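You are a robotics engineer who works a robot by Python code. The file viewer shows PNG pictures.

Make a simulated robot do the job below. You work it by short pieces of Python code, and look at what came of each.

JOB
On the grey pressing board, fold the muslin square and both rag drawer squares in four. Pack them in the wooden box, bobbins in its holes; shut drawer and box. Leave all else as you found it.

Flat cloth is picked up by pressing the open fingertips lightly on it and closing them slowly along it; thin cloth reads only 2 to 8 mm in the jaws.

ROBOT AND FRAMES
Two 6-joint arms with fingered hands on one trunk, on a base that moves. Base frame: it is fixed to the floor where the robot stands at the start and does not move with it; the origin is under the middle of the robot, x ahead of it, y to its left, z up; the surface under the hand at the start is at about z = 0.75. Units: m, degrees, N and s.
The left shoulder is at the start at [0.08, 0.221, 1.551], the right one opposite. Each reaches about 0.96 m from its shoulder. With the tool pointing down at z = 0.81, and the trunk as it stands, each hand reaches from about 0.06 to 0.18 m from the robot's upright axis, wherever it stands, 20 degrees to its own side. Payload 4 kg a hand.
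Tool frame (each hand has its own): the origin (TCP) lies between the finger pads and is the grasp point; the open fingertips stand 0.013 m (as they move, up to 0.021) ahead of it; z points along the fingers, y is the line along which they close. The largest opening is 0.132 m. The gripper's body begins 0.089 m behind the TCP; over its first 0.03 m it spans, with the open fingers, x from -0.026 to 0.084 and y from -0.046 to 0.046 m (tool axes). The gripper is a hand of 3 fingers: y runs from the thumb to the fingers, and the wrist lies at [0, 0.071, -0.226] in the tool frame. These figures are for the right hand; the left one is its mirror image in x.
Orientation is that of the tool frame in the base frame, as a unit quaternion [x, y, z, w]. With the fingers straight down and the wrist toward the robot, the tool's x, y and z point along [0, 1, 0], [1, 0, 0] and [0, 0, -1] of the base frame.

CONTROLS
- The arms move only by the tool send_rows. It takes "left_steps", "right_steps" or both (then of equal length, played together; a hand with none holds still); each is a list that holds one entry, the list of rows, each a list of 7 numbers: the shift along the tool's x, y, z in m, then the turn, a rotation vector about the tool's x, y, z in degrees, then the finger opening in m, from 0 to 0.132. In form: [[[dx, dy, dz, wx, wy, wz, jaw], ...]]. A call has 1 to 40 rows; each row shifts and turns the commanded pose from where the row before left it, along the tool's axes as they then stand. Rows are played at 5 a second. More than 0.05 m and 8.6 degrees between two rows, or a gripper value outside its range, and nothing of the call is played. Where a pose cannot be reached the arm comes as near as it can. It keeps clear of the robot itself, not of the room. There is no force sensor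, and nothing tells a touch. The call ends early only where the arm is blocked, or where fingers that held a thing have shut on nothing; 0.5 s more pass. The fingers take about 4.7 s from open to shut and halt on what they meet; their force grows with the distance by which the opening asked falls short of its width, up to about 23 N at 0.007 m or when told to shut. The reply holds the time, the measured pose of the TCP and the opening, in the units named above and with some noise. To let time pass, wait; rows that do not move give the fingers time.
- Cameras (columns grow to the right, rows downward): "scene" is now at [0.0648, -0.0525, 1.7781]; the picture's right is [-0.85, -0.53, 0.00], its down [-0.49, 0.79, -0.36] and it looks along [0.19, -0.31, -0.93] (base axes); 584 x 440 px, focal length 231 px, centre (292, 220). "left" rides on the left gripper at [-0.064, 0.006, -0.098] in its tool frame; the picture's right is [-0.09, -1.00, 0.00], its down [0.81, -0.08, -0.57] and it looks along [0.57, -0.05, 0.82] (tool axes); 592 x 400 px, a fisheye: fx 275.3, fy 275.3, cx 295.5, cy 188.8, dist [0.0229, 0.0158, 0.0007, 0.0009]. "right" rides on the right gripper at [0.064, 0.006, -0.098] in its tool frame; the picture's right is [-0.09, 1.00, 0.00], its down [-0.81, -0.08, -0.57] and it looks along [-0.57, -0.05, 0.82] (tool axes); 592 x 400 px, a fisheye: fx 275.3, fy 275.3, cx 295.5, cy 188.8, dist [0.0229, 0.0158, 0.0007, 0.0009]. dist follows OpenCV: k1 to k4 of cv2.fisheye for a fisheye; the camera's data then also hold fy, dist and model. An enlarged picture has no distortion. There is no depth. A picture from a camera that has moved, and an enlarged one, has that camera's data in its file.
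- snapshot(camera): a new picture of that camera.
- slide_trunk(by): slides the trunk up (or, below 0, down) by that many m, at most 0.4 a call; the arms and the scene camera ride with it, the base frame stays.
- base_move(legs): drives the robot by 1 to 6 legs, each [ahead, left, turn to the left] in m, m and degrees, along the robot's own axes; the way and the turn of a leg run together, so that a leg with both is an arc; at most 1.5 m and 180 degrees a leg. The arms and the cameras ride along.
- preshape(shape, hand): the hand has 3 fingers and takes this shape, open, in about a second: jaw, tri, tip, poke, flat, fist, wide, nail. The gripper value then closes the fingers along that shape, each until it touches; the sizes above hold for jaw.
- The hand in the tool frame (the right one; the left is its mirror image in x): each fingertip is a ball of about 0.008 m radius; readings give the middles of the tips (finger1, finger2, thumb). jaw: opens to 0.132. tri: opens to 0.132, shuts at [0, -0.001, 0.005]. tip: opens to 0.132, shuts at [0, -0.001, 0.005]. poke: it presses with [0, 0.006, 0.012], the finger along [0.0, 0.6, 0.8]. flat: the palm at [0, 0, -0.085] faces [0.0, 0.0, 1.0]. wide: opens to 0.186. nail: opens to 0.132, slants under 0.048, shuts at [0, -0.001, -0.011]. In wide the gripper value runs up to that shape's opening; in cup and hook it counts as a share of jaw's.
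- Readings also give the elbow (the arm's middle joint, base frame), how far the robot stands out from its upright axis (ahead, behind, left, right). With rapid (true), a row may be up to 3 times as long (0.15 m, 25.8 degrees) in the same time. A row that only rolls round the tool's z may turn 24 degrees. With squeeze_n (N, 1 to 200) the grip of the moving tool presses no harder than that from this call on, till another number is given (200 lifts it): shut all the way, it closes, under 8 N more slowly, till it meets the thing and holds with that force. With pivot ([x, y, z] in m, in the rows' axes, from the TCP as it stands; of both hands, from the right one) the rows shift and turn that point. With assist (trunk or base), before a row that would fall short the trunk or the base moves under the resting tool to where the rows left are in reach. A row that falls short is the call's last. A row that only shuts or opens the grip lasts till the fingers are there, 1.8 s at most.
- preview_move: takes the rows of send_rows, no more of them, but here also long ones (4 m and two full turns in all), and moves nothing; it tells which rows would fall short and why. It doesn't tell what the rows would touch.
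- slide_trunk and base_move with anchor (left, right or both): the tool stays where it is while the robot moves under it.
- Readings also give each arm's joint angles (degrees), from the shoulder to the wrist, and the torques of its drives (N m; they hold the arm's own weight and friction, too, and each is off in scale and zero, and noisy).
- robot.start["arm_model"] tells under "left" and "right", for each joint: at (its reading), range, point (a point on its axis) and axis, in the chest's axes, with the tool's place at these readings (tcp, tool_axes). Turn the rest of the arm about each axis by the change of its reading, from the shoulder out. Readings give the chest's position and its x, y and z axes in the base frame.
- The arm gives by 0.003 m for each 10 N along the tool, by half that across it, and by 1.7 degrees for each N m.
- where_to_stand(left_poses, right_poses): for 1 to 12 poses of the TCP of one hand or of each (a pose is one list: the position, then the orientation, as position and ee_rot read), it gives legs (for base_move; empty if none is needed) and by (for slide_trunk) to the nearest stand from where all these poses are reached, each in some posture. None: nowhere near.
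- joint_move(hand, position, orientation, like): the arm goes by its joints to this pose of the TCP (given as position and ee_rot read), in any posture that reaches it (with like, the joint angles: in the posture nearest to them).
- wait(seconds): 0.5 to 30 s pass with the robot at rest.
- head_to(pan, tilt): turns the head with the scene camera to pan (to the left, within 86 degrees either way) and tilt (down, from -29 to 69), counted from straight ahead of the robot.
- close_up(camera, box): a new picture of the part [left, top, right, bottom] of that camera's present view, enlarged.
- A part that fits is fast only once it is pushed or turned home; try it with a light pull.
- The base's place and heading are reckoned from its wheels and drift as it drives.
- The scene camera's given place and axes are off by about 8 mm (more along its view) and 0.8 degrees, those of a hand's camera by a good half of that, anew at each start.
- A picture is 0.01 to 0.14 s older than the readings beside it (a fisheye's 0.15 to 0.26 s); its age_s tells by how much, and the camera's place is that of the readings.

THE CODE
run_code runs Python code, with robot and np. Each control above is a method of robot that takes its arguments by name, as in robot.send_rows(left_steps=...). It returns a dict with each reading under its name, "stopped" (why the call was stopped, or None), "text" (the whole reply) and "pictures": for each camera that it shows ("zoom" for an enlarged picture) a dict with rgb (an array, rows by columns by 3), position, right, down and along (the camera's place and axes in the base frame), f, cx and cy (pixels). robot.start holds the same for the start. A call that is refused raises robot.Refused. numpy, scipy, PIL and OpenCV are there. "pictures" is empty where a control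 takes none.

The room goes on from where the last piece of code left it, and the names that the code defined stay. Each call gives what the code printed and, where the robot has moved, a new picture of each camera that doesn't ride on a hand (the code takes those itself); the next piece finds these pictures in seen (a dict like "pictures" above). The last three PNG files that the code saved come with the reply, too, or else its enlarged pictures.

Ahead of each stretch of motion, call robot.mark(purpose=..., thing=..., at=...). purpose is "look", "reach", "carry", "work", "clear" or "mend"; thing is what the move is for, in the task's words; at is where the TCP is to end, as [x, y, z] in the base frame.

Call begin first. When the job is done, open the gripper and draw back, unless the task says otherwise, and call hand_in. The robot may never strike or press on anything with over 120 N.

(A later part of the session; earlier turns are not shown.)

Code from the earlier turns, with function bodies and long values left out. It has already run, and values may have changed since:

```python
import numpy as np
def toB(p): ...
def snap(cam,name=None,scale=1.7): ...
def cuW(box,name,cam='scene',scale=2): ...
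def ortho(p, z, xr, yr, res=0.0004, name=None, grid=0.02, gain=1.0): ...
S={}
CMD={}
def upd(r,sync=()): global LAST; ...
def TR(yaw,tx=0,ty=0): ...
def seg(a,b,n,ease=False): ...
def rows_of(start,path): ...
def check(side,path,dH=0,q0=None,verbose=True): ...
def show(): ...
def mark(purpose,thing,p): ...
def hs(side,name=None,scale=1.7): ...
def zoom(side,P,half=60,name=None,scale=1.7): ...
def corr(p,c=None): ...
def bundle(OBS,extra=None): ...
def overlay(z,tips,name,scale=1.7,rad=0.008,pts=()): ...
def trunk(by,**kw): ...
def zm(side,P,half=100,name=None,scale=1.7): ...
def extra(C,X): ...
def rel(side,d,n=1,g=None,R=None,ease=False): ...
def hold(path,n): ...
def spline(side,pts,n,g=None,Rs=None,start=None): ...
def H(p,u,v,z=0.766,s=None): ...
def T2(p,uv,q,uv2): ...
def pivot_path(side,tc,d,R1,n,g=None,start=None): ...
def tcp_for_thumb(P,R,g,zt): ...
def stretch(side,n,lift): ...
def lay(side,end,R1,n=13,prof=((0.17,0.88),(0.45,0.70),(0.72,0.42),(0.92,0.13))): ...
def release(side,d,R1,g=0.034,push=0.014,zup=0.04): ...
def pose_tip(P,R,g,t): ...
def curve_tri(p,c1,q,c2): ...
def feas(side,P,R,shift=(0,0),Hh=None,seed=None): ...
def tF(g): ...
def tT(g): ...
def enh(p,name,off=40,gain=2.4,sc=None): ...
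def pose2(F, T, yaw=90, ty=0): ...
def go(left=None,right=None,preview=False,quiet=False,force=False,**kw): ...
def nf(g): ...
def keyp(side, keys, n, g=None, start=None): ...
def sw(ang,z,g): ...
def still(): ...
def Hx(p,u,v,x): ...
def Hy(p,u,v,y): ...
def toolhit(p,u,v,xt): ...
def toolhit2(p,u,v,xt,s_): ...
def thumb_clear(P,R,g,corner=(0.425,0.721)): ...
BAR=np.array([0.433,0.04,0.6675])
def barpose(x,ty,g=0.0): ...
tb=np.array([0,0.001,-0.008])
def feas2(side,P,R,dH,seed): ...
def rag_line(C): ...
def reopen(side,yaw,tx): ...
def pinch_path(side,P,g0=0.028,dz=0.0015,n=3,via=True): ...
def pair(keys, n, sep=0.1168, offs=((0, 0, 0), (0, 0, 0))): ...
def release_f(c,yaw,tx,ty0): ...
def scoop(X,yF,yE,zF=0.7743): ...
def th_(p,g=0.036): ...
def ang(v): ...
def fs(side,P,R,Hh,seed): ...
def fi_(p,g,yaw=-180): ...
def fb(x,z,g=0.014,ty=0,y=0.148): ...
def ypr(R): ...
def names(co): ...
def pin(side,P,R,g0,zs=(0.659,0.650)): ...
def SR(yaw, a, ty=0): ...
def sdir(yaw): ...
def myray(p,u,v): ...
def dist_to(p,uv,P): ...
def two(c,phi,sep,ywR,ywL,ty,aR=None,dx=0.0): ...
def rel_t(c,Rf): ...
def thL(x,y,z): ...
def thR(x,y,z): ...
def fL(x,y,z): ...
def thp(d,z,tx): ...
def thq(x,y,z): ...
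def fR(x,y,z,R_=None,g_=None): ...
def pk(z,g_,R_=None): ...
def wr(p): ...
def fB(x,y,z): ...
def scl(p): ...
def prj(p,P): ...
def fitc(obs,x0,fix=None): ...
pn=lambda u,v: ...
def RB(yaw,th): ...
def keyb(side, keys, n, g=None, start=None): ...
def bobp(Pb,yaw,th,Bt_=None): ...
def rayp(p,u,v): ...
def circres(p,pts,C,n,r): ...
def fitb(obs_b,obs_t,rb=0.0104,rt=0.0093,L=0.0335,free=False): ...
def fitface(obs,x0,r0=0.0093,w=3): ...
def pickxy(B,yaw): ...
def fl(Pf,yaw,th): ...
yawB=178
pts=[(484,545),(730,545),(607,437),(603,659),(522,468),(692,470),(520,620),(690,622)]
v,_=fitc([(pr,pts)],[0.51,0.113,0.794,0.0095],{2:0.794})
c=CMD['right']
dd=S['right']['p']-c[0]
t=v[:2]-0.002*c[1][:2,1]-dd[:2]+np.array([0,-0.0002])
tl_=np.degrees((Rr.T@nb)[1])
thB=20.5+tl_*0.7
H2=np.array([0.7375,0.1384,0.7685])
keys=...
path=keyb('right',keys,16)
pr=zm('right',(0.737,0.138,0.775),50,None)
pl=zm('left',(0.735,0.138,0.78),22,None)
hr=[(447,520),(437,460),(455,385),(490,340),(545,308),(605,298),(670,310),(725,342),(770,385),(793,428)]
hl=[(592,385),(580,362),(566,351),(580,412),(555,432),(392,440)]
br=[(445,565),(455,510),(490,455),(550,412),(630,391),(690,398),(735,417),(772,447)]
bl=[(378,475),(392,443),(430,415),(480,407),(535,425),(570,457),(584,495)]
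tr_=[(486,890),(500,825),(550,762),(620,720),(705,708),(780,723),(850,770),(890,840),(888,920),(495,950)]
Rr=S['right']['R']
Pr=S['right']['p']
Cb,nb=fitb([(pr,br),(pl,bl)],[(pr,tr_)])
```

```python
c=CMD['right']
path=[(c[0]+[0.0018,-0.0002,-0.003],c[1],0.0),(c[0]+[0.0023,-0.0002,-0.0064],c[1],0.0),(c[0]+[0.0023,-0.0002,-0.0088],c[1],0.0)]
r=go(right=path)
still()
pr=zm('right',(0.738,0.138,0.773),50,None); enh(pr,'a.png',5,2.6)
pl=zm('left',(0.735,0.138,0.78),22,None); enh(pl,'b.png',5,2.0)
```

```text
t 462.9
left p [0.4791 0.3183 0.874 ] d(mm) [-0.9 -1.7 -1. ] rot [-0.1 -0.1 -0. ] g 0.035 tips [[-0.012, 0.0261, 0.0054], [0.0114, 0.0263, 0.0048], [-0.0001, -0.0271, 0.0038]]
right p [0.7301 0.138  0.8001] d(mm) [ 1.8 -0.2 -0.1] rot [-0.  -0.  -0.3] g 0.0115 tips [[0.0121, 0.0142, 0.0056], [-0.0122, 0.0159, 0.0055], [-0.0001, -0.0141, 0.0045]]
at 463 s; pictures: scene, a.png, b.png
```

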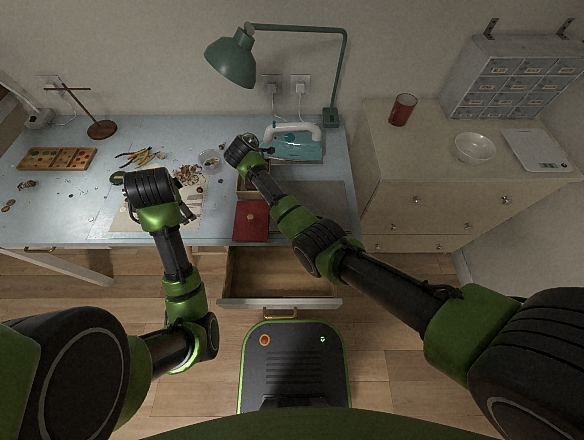

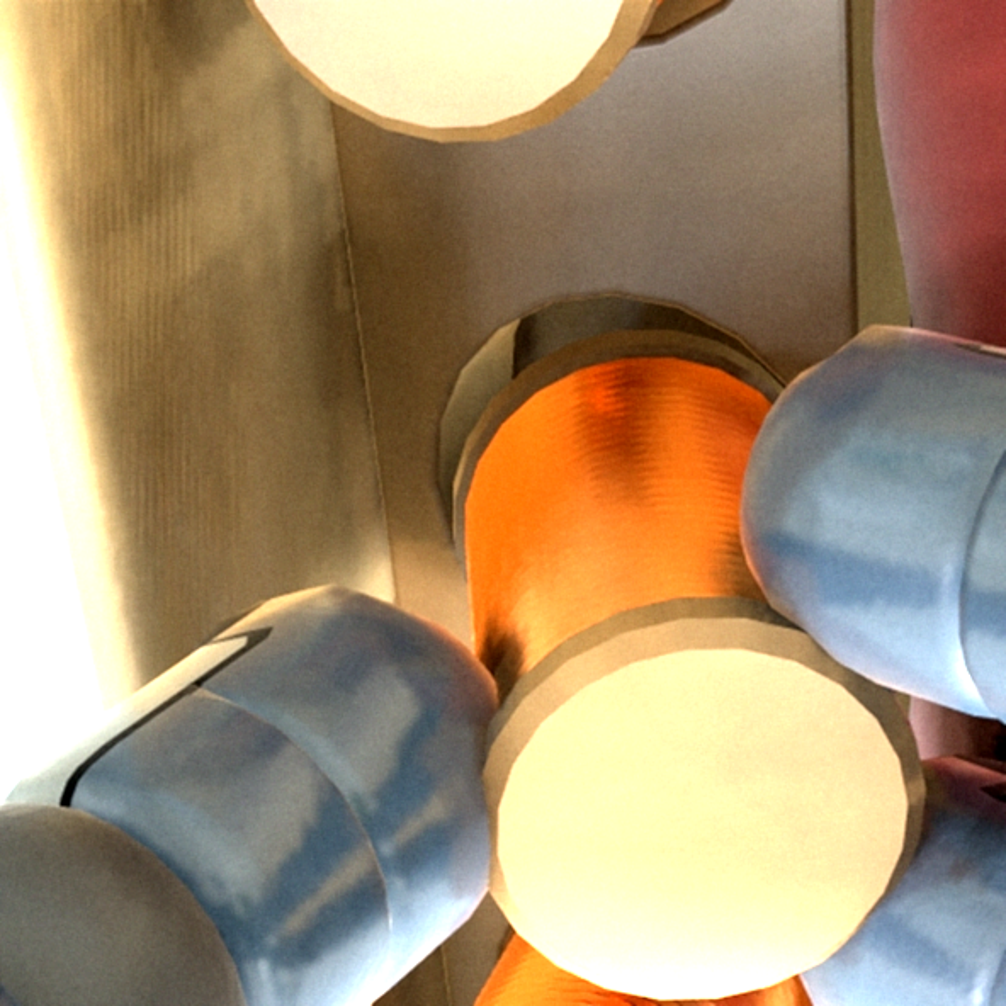

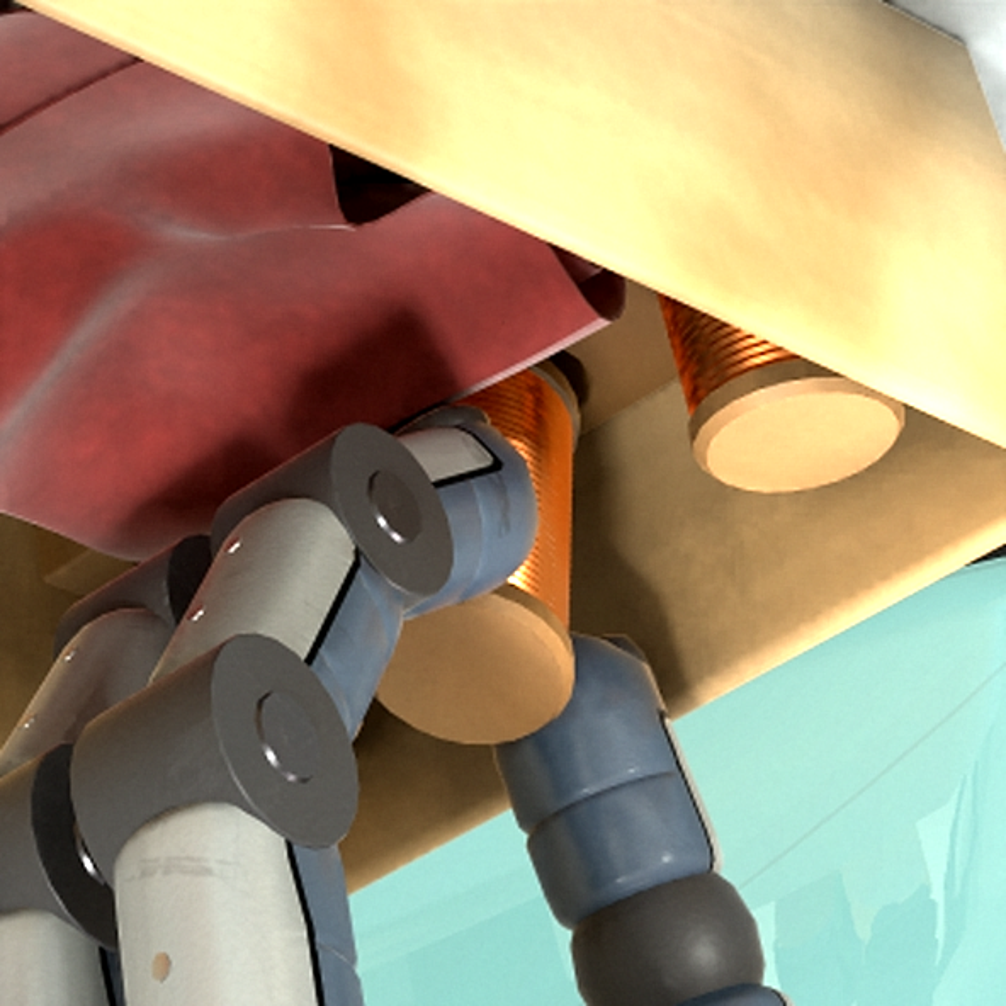

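```python
c=CMD['right']; p0=c[0]+np.array([0,0,-0.001])
mark('clear','bobbin',p0+np.array([-0.02,0,0.045]))
path=[(p0,c[1],0.0),(p0,c[1],0.0165),(p0+[0,0,0.001],c[1],0.0195),(p0+[0,0,0.003],c[1],0.020)]
path+=keyb('right',[(None,180,thB),(p0+[-0.0005,0,0.012],180,thB),(p0+[-0.02,0,0.045],180,15)],4,g=0.026,start=path[-1])
r=go(right=path)
still()
pr=zm('right',(0.70,0.138,0.778),150,None); enh(pr,'a.png',5,2.0)
pl=zm('left',(0.70,0.138,0.78),70,None); enh(pl,'b.png',5,1.8)
```

```text
t 465.6
left p [0.4791 0.3183 0.8739] d(mm) [-0.9 -1.7 -1.1] rot [-0.1  0.1 -0. ] g 0.035 tips [[-0.012, 0.0261, 0.0054], [0.0114, 0.0263, 0.0048], [-0.0001, -0.0271, 0.0038]]
right p [0.7092 0.1381 0.8437] d(mm) [ 0.9 -0.1 -0.5] rot [-0.   0.1 -0.1] g 0.0252 tips [[0.0124, 0.0213, 0.0045], [-0.012, 0.0208, 0.0053], [-0.0002, -0.0221, 0.0035]]
at 466 s; pictures: scene, a.png, b.png
```

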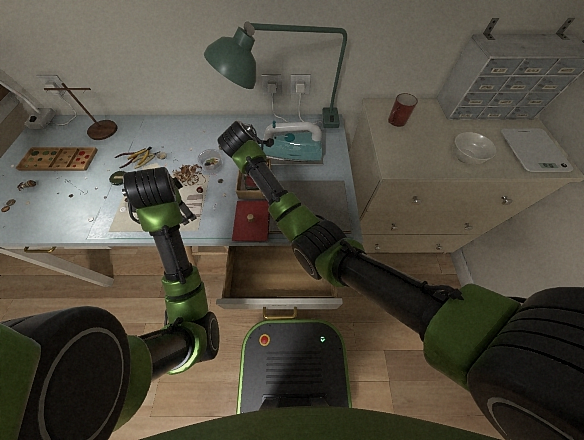

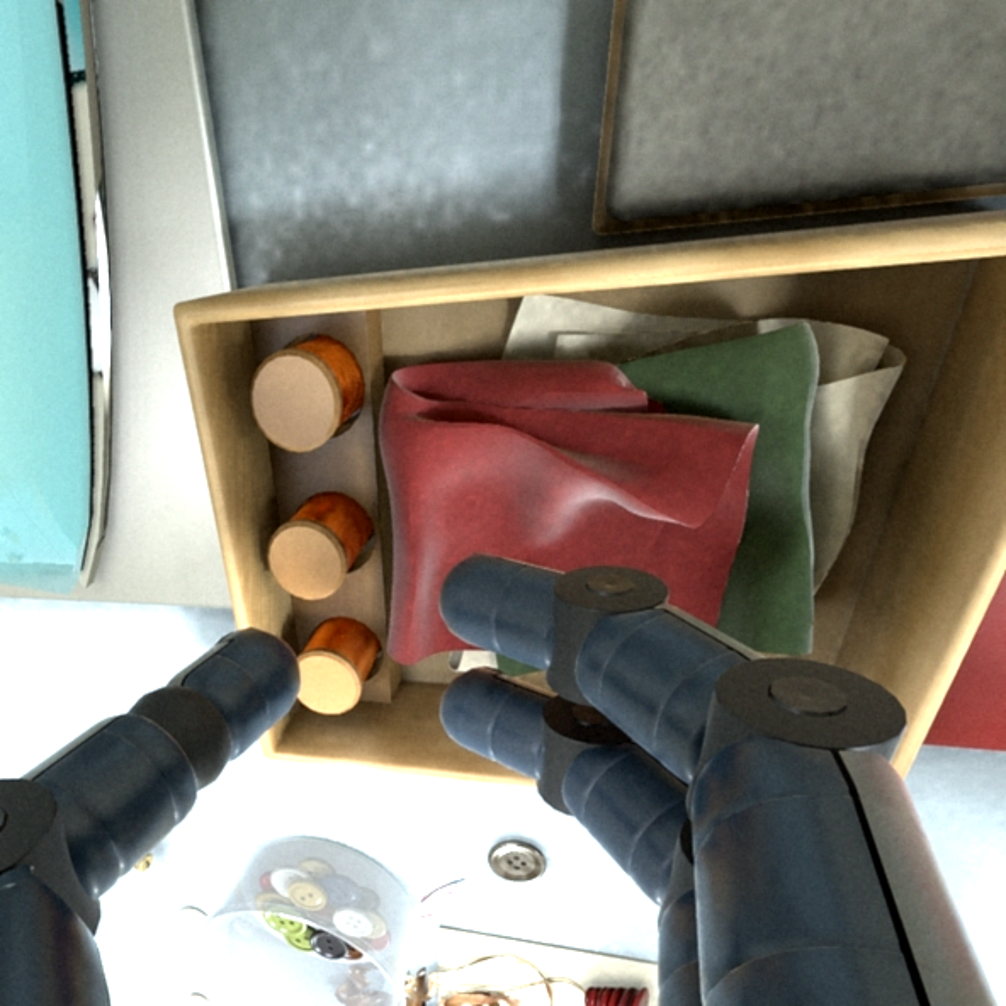

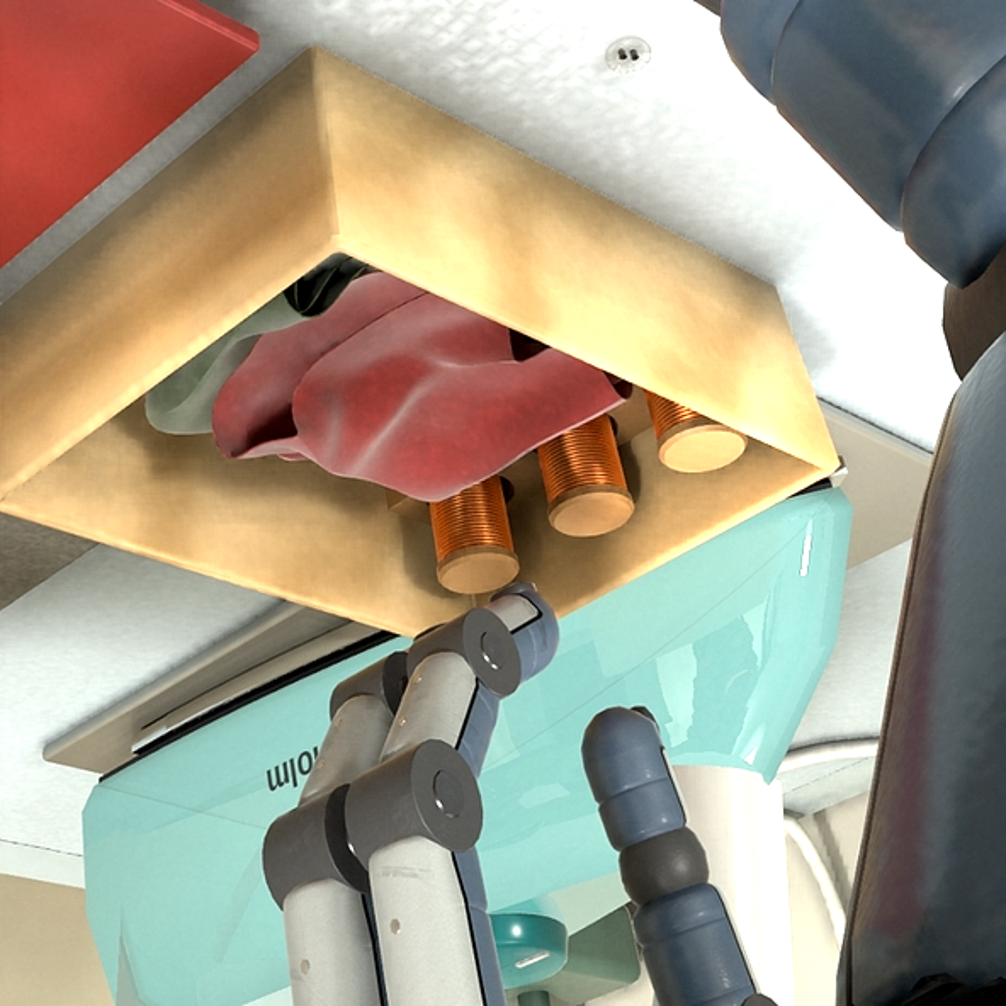

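```python
print(BAR)
pR_box=zm('right',(0.665,0.135,0.796),185,None); enh(pR_box,'a.png',5,1.5)
pL_box=zm('left',(0.675,0.138,0.79),85,None); enh(pL_box,'b.png',5,1.4)
for P in [(0.754,0.080,0.796),(0.754,0.196,0.796),(0.598,0.196,0.796),(0.598,0.080,0.796)]: print(P,prj(pR_box,[P]).round(0),prj(pL_box,[P]).round(0))
```

```text
[0.433  0.04   0.6675]
(0.754, 0.08, 0.796) [[184. 534.]] [[535. 584.]]
(0.754, 0.196, 0.796) [[229. 766.]] [[821. 427.]]
(0.598, 0.196, 0.796) [[546. 796.]] [[404. 240.]]
(0.598, 0.08, 0.796) [[701. 480.]] [[121. 459.]]
at 466 s; pictures: a.png, b.png
```

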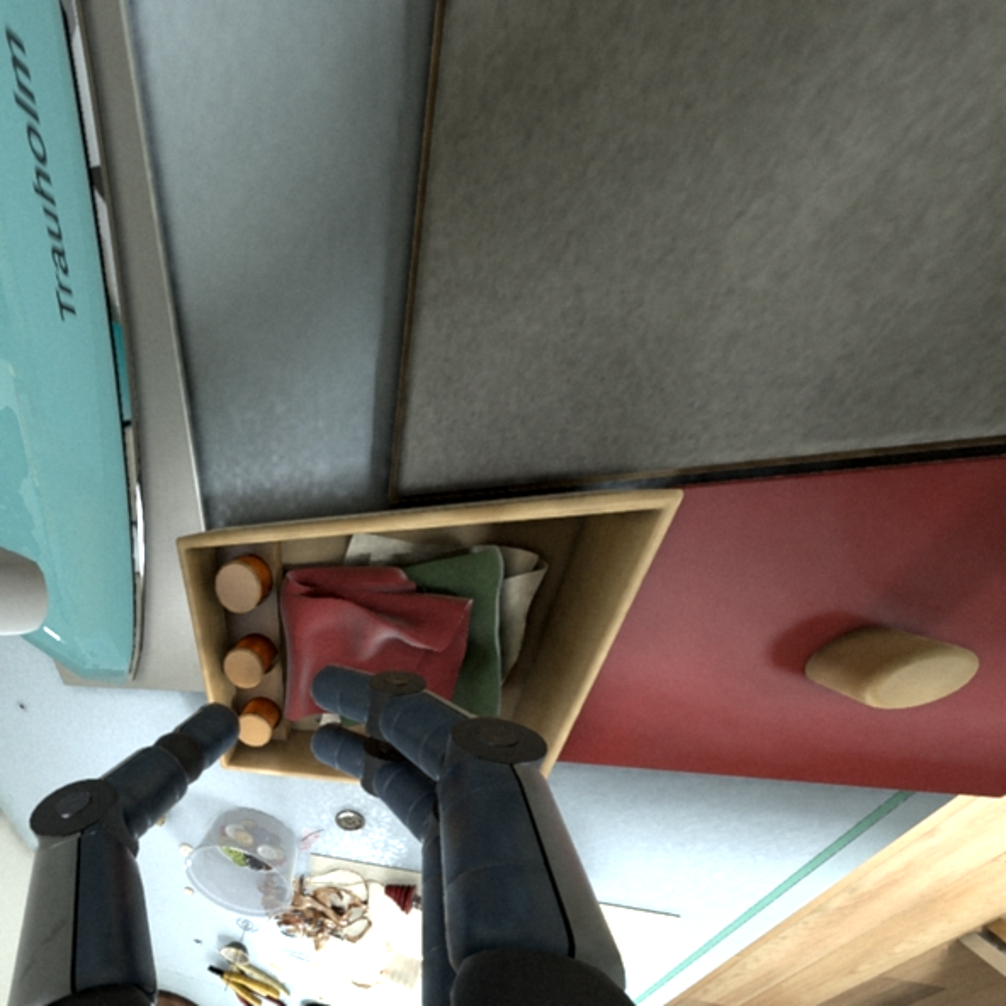

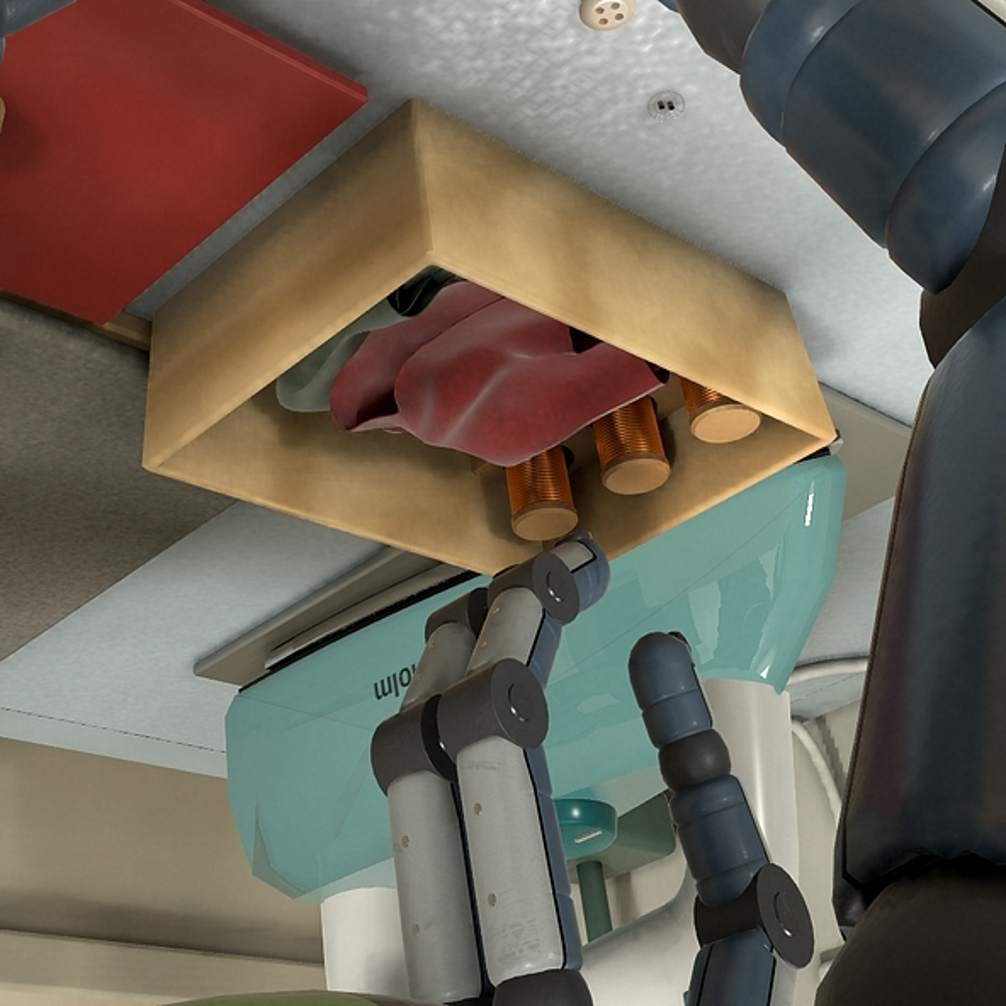

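```python
print('near-right',T2(pR_box,(683,490),pL_box,(142,466)))
print('far-left',T2(pR_box,(221,768),pL_box,(837,437)))
for z in (0.795,0.796):
    print(z,'R',[H(pR_box,*uv,z)[:2].round(4) for uv in [(177,539),(221,768),(683,490),(548,778),(330,780)]])
    print(z,'L',[H(pL_box,*uv,z)[:2].round(4) for uv in [(142,466),(837,437),(432,250),(490,576),(615,558)]])
print('lid L',[H(pL_box,*uv,0.759)[:2].round(4) for uv in [(368,100),(100,324),(175,0)]])
print(tb,S['chest'],S['left']['q'],S['right']['q'])
def pushpose(x,ty,y=0.04,yaw=180,g=0.0):
    R=TR(yaw,0,ty); return (np.array([x,y,0.6675])-R@np.array([0,-0.0005,0.0137]),R,g)
for side in ('right','left'):
  for ty0 in (-20,-35):
    st=pushpose(0.19,ty0,yaw=180)
    p1=seg(CMD[side],(st[0]+[0,0,0.12],st[1],0.0),20)+seg((st[0]+[0,0,0.12],st[1],0.0),st,4)
    e,Q=check(side,p1)
    p2=[pushpose(x,ty) for x,ty in zip(np.linspace(0.19,0.435,12),np.linspace(ty0,-58,12))]
    check(side,p2,q0=Q[-1]); print(wr(p2[0]).round(3),wr(p2[-1]).round(3))
print([ (j['range']) for j in robot.start['arm_model']['right']['joints']] if 'joints' in robot.start['arm_model']['right'] else robot.start['arm_model']['right'])
```

```text
near-right (array([0.6026, 0.0822, 0.7981]), 0.7)
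far-left (array([0.7585, 0.197 , 0.7979]), 0.3)
0.795 R [array([0.7577, 0.0813]), array([0.7598, 0.1991]), array([0.6003, 0.0819]), array([0.5998, 0.1863]), array([0.6958, 0.2001])]
0.795 L [array([0.606 , 0.0778]), array([0.7647, 0.1939]), array([0.6069, 0.1959]), array([0.7385, 0.0752]), array([0.7653, 0.1053])]
0.796 R [array([0.7572, 0.0813]), array([0.7592, 0.1983]), array([0.6009, 0.0819]), array([0.6003, 0.1855]), array([0.6957, 0.1992])]
0.796 L [array([0.605 , 0.0795]), array([0.7628, 0.195 ]), array([0.6058, 0.1969]), array([0.7367, 0.077 ]), array([0.7633, 0.1068])]
lid L [array([0.5899, 0.197 ]), array([0.588 , 0.0792]), array([0.5328, 0.1976])]
[ 0.     0.001 -0.008] [ 0.0062 -0.0023  1.2422] [  10.8    2.9    0.   134.1  -14.3  -93.6 -161.2] [ -36.    41.3    0.    65.1  -33.3  -61.7 -139.9]
right ik err 0.0000 min [ -99.  -18.    0.   73.  -66. -110. -141.] max [-37.  37.   0. 131. -33. -64. -90.] end [ -99.  -18.    0.  113.  -60. -101.  -90.]
right ik err 0.0000 min [ -99.  -18.    0.   84. -105. -101.  -90.] max [-67. -11.   0. 113. -60. -71. -69.] end [ -67.  -11.    0.   84. -105.  -71.  -69.]
[0.041 0.04  0.868] [0.194 0.04  0.734]
right ik err 0.0065 min [-107.  -16.    0.   73.  -80. -111. -141.] max [-37.  36.   0. 126. -34. -64. -84.] end [-107.  -15.    0.  104.  -73. -106.  -84.]
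right ik err 0.0064 min [-107.  -17.    0.   84. -105. -106.  -84.] max [-67. -11.   0. 104. -73. -71. -69.] end [ -67.  -11.    0.   84. -105.  -71.  -69.]
[-0.006  0.04   0.823] [0.194 0.04  0.734]
left ik err 0.0269 min [-103.  -36.    0.  122.  -65. -112. -161.] max [  9.  -0.   0. 147. -15. -80. -84.] end [-103.  -31.    0.  122.  -60. -102.  -84.]
left ik err 0.0000 min [-103.  -31.    0.   93. -110. -102.  -85.] max [-58. -21.   0. 122. -60. -63. -64.] end [ -58.  -21.    0.   93. -110.  -63.  -64.]
[0.041 0.04  0.868] [0.194 0.04  0.734]
left ik err 0.0253 min [-107.  -42.    0.  114.  -77. -113. -161.] max [  9.  -1.   0. 147. -15. -71. -82.] end [-107.  -27.    0.  114.  -69. -107.  -82.]
left ik err 0.0252 min [-107.  -29.    0.   93. -110. -107.  -82.] max [-58. -21.   0. 114. -69. -63. -64.] end [ -58.  -21.    0.   93. -110.  -63.  -64.]
[-0.006  0.04   0.823] [0.194 0.04  0.734]
{'at': [27.79, 3.55, 0.0, 76.51, -19.34, -115.17, -30.52], 'range': [[-107.0, 107.0], [-66.0, 124.0], [0.0, 0.0], [2.0, 147.0], [-164.0, 164.0], [-115.0, 115.0], [-172.0, 172.0]], 'point': [[0.0772, -0.2192, 0.1041], [0.0773, -0.2193, 0.0005], [0.0837, -0.2226, -0.1118], [0.132, -0.2481, -0.3713], [0.2217, -0.2954, -0.4274], [0.4244, -0.4022, -0.4671], [0.3796, -0.4023, -0.5209]], 'axis': [[0.0017, -0.001, -1.0], [-0.4662, -0.8847, 0.0001], [0.0, 0.0, 0.0], [-0.4662, -0.8847, 0.0001], [0.8717, -0.4593, -0.1708], [-0.3898, -0.8611, 0.3264], [-0.6395, -0.0019, -0.7688]], 'slides': [False, False, False, False, False, False, False], 'tcp': [0.3546, -0.4027, -0.693], 'tool_axes': [[-0.0008, 1.0, -0.0019], [1.0, 0.0008, 0.0042], [0.0042, -0.0019, -1.0]]}
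at 466 s; pictures: none, as the robot has not moved
```

```python
ps=zoom('scene',(0.27,0.04,0.68),70,None); enh(ps,'a.png',10,1.5)
print(prj(ps,[(0.207,-0.008,0.6675),(0.207,0.089,0.6675),(0.242,0.04,0.72)]).round(0))
st=pushpose(0.207,-27,y=0.038)
zt=st[1][:,2]
pre=st[0]-0.045*zt+np.array([-0.004,0,0])
path=keyp('right',[(None,180,0,-15),((0.55,0.11,0.862),180,0,-12),((0.36,0.065,0.845),180,0,-14),((0.225,0.042,0.785),180,0,-20),(pre,180,0,-26)],19,g=0.0)
print(np.abs(CMD['right'][1]-TR(180,0,-15)).max())
e,Q=check('right',path)
for P,R,g in path: print(P.round(3),round(g,3))
xs=np.linspace(0.207,0.433,13); tys=np.interp(xs,[0.207,0.26,0.35,0.433],[-27,-40,-52,-59])
p2=seg(path[-1],st,3)+[pushpose(x,ty,y=0.038) for x,ty in zip(xs[1:],tys[1:])]
check('right',p2,q0=Q[-1])
r=go(right=path+p2,preview=True)
```

```text
[[687. 636.]
 [494. 638.]
 [588. 546.]]
3.169619151431765e-17
right ik err 0.0000 min [-105.  -17.    0.   74.  -68. -107. -145.] max [-37.  37.   0. 133. -32. -66. -93.] end [-105.  -17.    0.  117.  -68. -107.  -93.]
[0.678 0.133 0.849] 0.025
[0.647 0.128 0.853] 0.023
[0.616 0.123 0.857] 0.022
[0.586 0.117 0.86 ] 0.021
[0.555 0.111 0.862] 0.019
[0.524 0.104 0.863] 0.018
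[0.494 0.097 0.862] 0.016
[0.463 0.09  0.86 ] 0.015
[0.433 0.082 0.857] 0.014
[0.402 0.075 0.853] 0.012
[0.371 0.067 0.847] 0.011
[0.341 0.061 0.84 ] 0.01
[0.31  0.055 0.832] 0.008
[0.281 0.05  0.821] 0.007
[0.254 0.046 0.807] 0.005
[0.23  0.043 0.79 ] 0.004
[0.21  0.04  0.769] 0.003
[0.192 0.039 0.745] 0.001
[0.176 0.038 0.72 ] 0.0
right ik err 0.0000 min [-104.  -18.    0.   84. -106. -105.  -91.] max [-67. -11.   0. 114. -67. -72. -68.] end [ -67.  -11.    0.   84. -106.  -72.  -68.]
every row is in reach
right fingertips at the last pose, as now bent (base frame): [[0.388, -0.363, 0.654], [0.392, -0.339, 0.654], [0.411, -0.355, 0.692]]
at 466 s; pictures: scene, a.png
```

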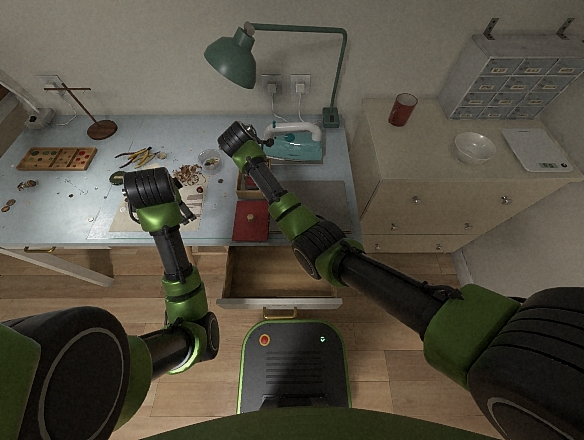

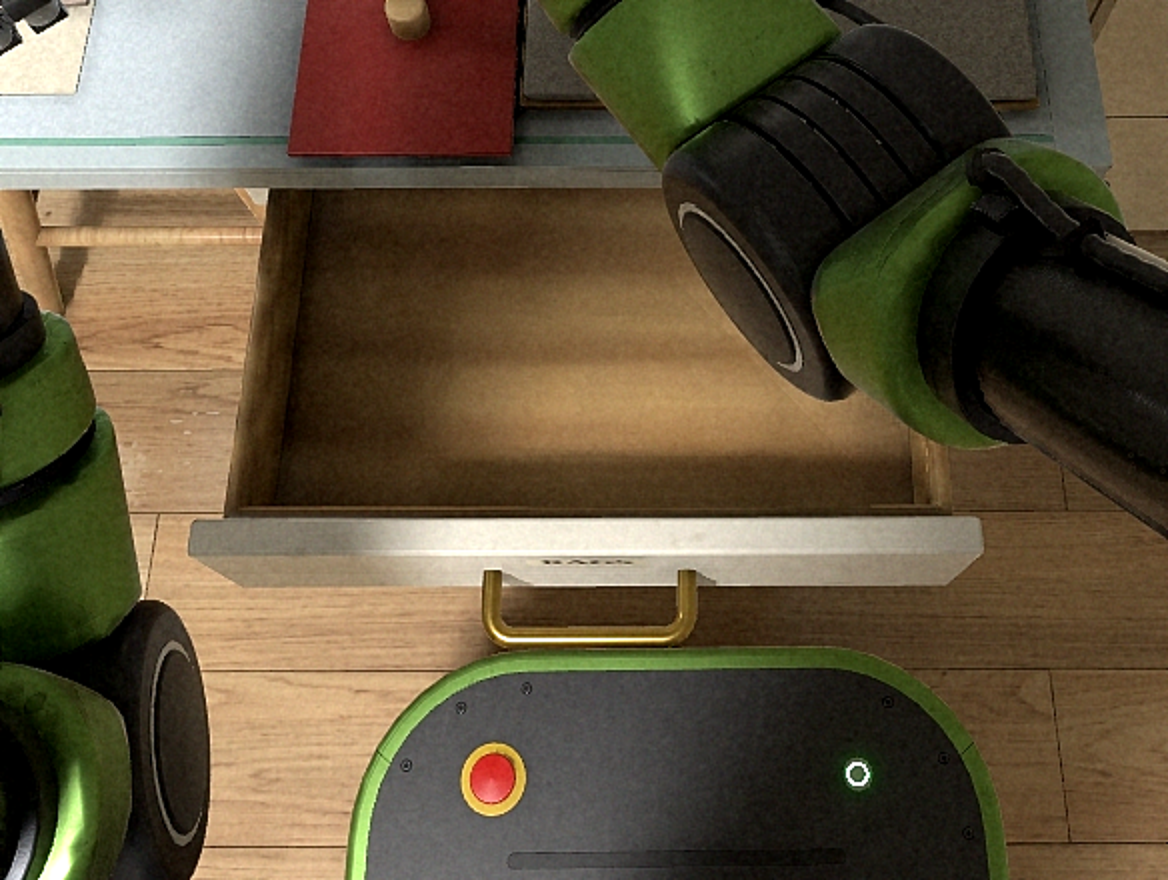

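```python
mark('reach','drawer',st[0])
r=go(right=path,squeeze_n=200)
still()
pr=zm('right',(0.21,0.04,0.675),110,None); enh(pr,'a.png',5,1.5)
print(prj(pr,[(0.207,y,0.6675) for y in (0.0,0.04,0.08)]).round(0))
```

```text
t 470.4
left p [0.4792 0.3178 0.8741] d(mm) [-0.8 -2.2 -0.9] rot [-0.1 -0.1 -0. ] g 0.035 tips [[-0.012, 0.0261, 0.0054], [0.0114, 0.0263, 0.0048], [-0.0001, -0.0271, 0.0038]]
right p [0.1765 0.0384 0.7219] d(mm) [0.6 0.4 2.3] rot [-0.2  0.4 -0.1] g 0.0 tips [[0.0121, 0.0045, 0.0047], [-0.0126, 0.005, 0.0042], [-0.0002, -0.0039, 0.0034]]
[[586. 290.]
 [611. 554.]
 [630. 756.]]
at 470 s; pictures: scene, a.png
```

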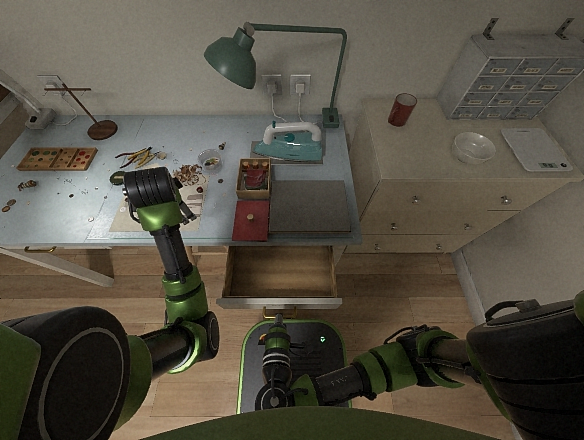

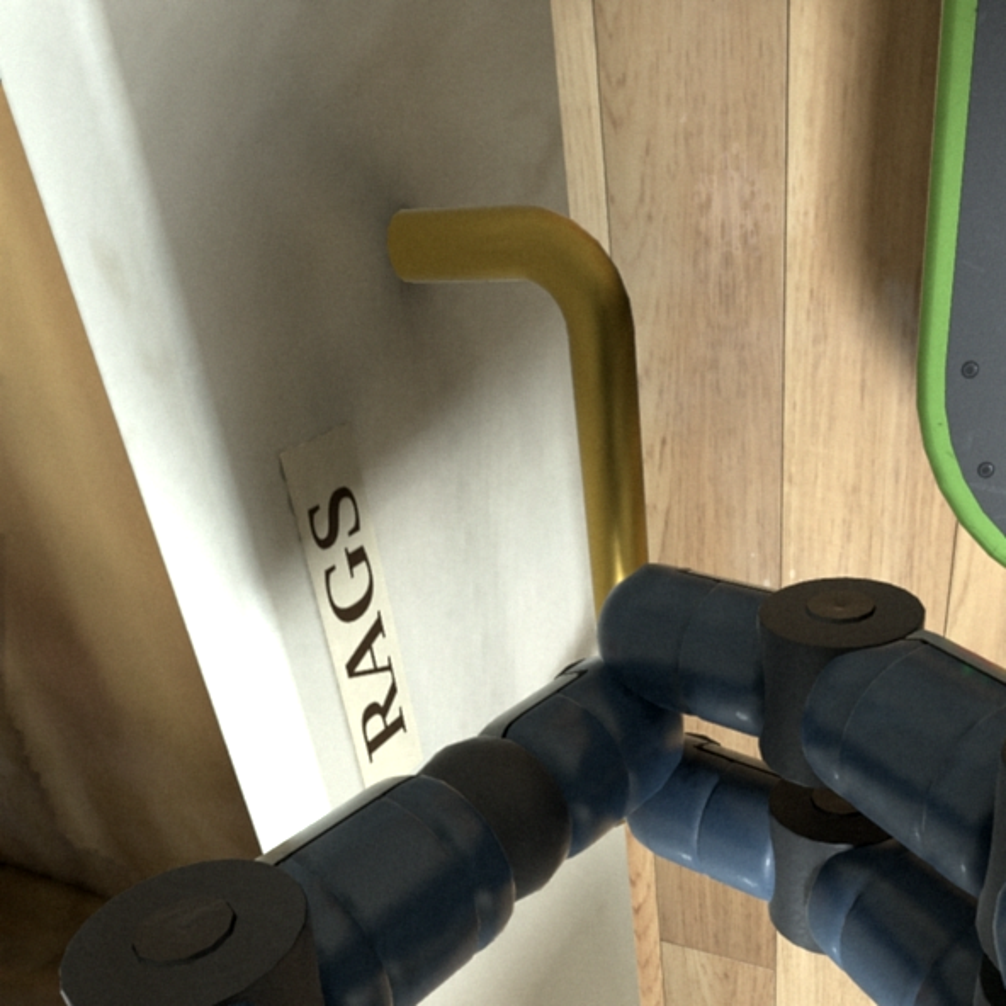

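```python
def pushpose(x,ty,y=0.039,g=0.004,z=0.6655):
    R=TR(180,0,ty); return (np.array([x,y,z])-R@np.array([0,-0.0003,0.0113]),R,g)
st=pushpose(0.2055,-27)
p1=seg(CMD['right'],st,4,True); p1=[(P,R,0.004) for P,R,g in p1]
r=go(right=p1)
ts=np.arange(1,13)/12; ts=0.5*ts+0.5*(0.5-0.5*np.cos(np.pi*ts))
xs=0.2055+(0.424-0.2055)*ts; tys=np.interp(xs,[0.2055,0.26,0.35,0.433],[-27,-40,-53,-61])
p2=[pushpose(x,ty) for x,ty in zip(xs,tys)]
still()
pr=zm('right',(0.207,0.04,0.67),90,None); enh(pr,'a.png',5,1.5)
```

```text
t 471.7
left p [0.4792 0.3177 0.8742] d(mm) [-0.8 -2.3 -0.8] rot [-0.1 -0.1 -0. ] g 0.035 tips [[-0.012, 0.0261, 0.0054], [0.0114, 0.0263, 0.0048], [-0.0001, -0.0271, 0.0038]]
right p [0.2002 0.0398 0.6773] d(mm) [0.1 0.8 1.9] rot [-0.   0.2 -0.2] g 0.0056 tips [[0.0121, 0.0102, 0.0048], [-0.0121, 0.0104, 0.0044], [-0.0001, -0.0115, 0.0044]]
at 472 s; pictures: scene, a.png
```

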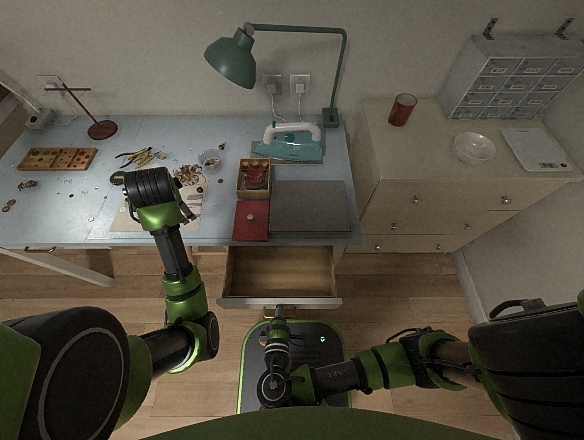

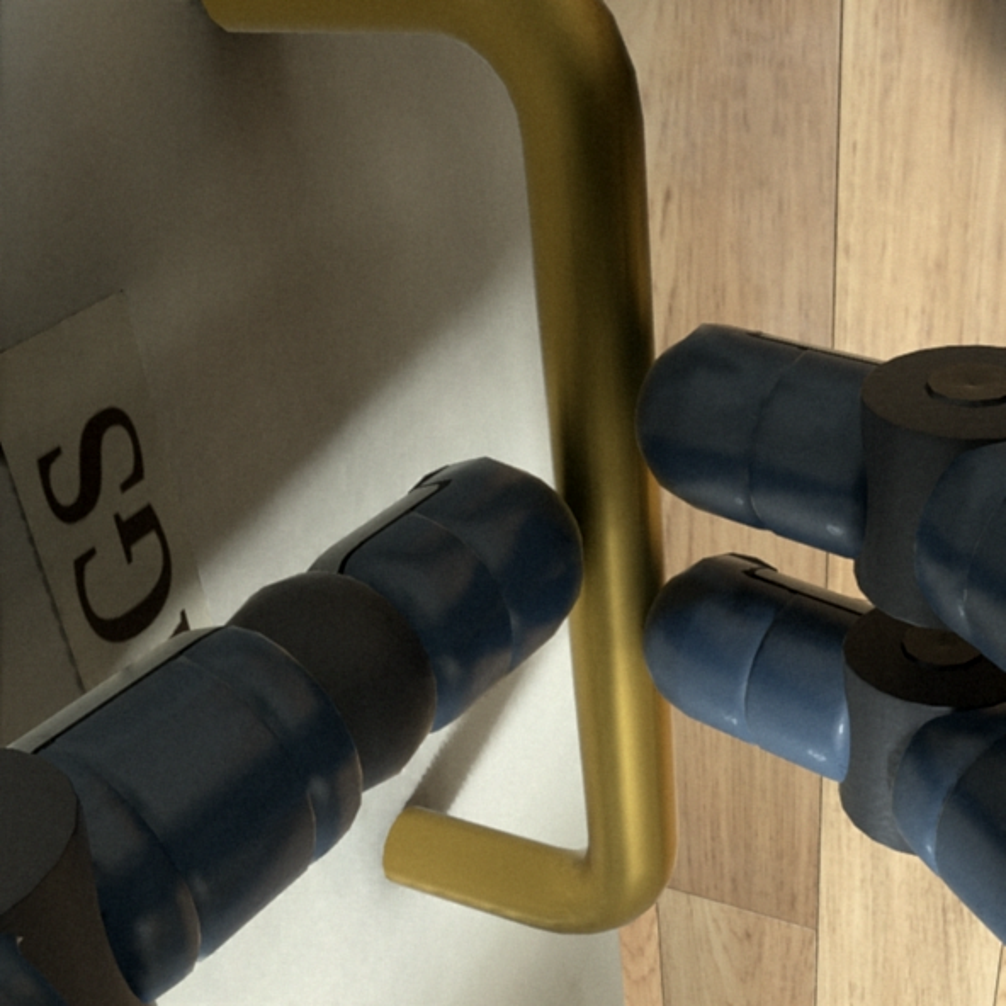

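```python
mark('work','drawer',pushpose(0.433,-61)[0])
r=go(right=p2)
still()
pr=zm('right',(0.44,0.04,0.675),170,None); enh(pr,'a.png',0,2.0)
```

```text
t 474.7
left p [0.4786 0.3178 0.8743] d(mm) [-1.4 -2.2 -0.7] rot [-0.1 -0.1 -0. ] g 0.035 tips [[-0.012, 0.0261, 0.0054], [0.0114, 0.0263, 0.0048], [-0.0001, -0.0271, 0.0038]]
right p [0.41   0.038  0.6686] d(mm) [-4.1 -1.  -2.3] rot [-0.2  0.7 -0.1] g 0.002 tips [[0.0117, 0.0068, 0.0035], [-0.0121, 0.0074, 0.0043], [0.0002, -0.0093, 0.0037]]
at 475 s; pictures: scene, a.png
```

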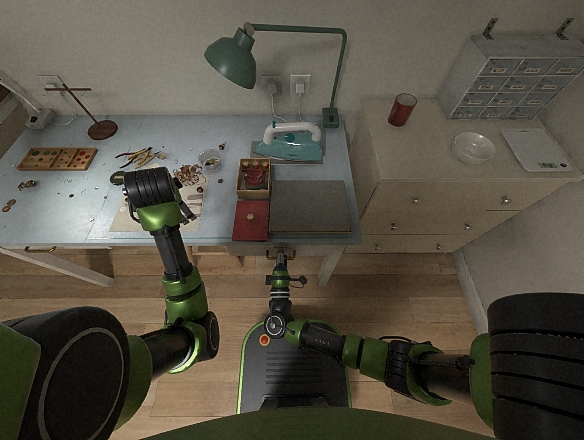

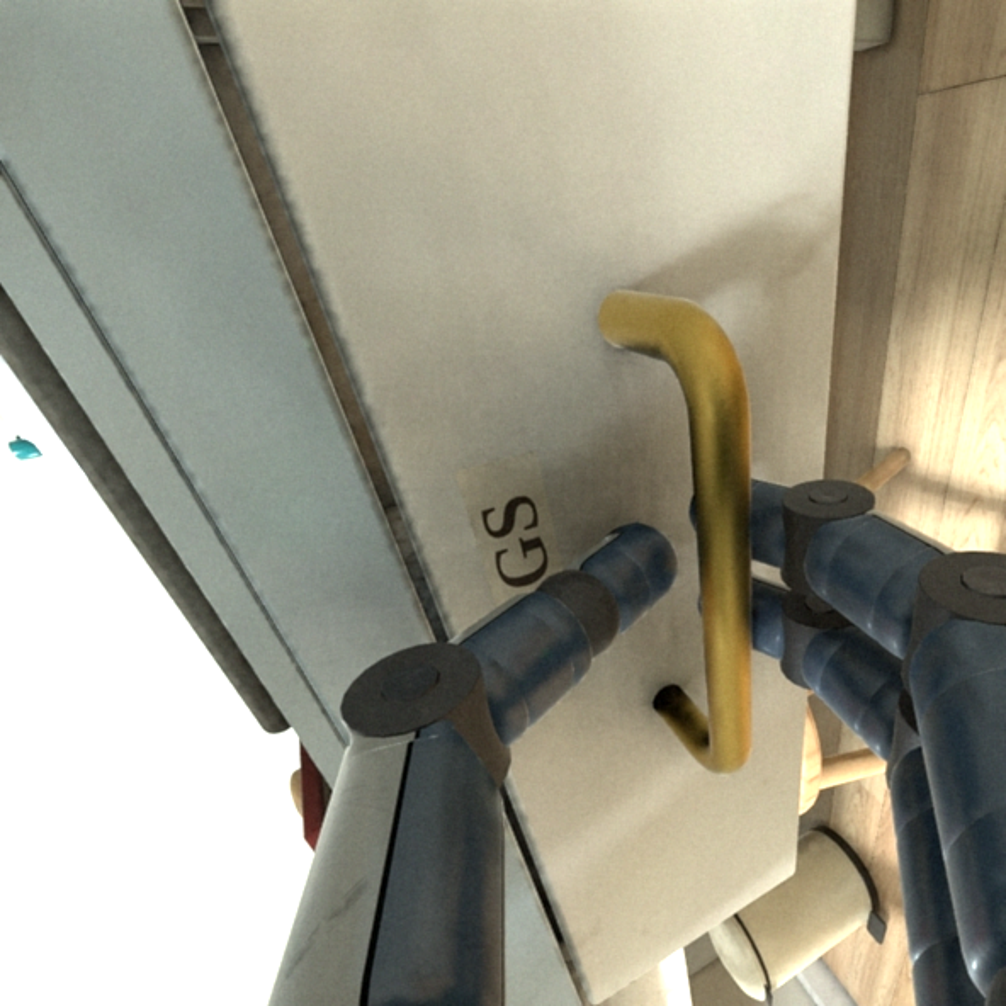

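```python
Rr=S['right']['R']; Pr=S['right']['p']
print([ (Pr+Rr@t).round(4) for t in S['right']['tips']])
print('cam',np.round(corr(pr)['position'],3))
# the posts are at y=-0.008 and 0.089
for uv,y in (((612,320),-0.008),((668,700),0.089),((715,365),-0.006),((730,755),0.087)):
    print(uv,Hy(pr,*uv,y).round(4))
for uv in ((722,480),(727,680)): print(H(pr,*uv,0.6675).round(4))
ps=zoom('scene',(0.42,0.04,0.68),45,None); enh(ps,'a.png',10,1.7)
pr2=zm('right',(0.45,0.0,0.70),200,None); enh(pr2,'b.png',0,2.0)
print(r['text'][:1500])
```

```text
[array([0.4095, 0.0263, 0.661 ]), array([0.41  , 0.0501, 0.66  ]), array([0.4179, 0.0379, 0.6747])]
cam [ 0.321 -0.026  0.719]
(612, 320) [ 0.4325 -0.008   0.669 ]
(668, 700) [0.4282 0.089  0.6696]
(715, 365) [ 0.3931 -0.006   0.6719]
(730, 755) [0.401  0.087  0.6675]
[0.3992 0.0146 0.6675]
[0.4007 0.0621 0.6675]
t: 474.7
left_position: [0.4979, -0.0852, 0.8743]
left_ee_rot: [0.846, -0.531, 0.049, -0.02]
left_grip_width: 0.035
left_shape: jaw
left_fingertips: [[-0.012, 0.0261, 0.0054], [0.0114, 0.0263, 0.0048], [-0.0001, -0.0271, 0.0038]]
left_joint angles: [10.8, 3.0, 0.0, 133.8, -14.4, -93.5, -161.2]
left_joint torques: [0.21, 9.1, -0.02, 3.82, -0.17, 0.57, -0.06]
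left_elbow: [0.149, -0.12, 0.87]
right_position: [0.3854, -0.3504, 0.6686]
right_ee_rot: [-0.563, 0.661, -0.379, 0.32]
right_grip_width: 0.002
right_shape: jaw
right_fingertips: [[0.0117, 0.0068, 0.0035], [-0.0121, 0.0074, 0.0043], [0.0002, -0.0093, 0.0037]]
right_joint angles: [-69.8, -10.8, 0.0, 82.3, -105.9, -74.3, -67.8]
right_joint torques: [3.45, 9.63, 0.13, 10.62, -3.12, -1.11, 0.0]
right_elbow: [0.005, -0.586, 0.867]
right joints allow a turn about the tool's z of: [260.0, -70.0]
trunk travel left (down, up): [-0.494, 0.346]
robot x, y, heading: [-0.0255, -0.3229, -9.2]
stands out: [0.53, 0.29, 0.4, 0.33]
chest position: [-0.0223, -0.3261, 1.2423]
chest axes: [[0.9872, -0.1595, -0.0005], [0.1595, 0.9872, -0.0005], [0.0006, 0.0004, 1.0]]
head pan, tilt: [0.0, 62.1]
at 475 s; pictures: a.png, b.png
```

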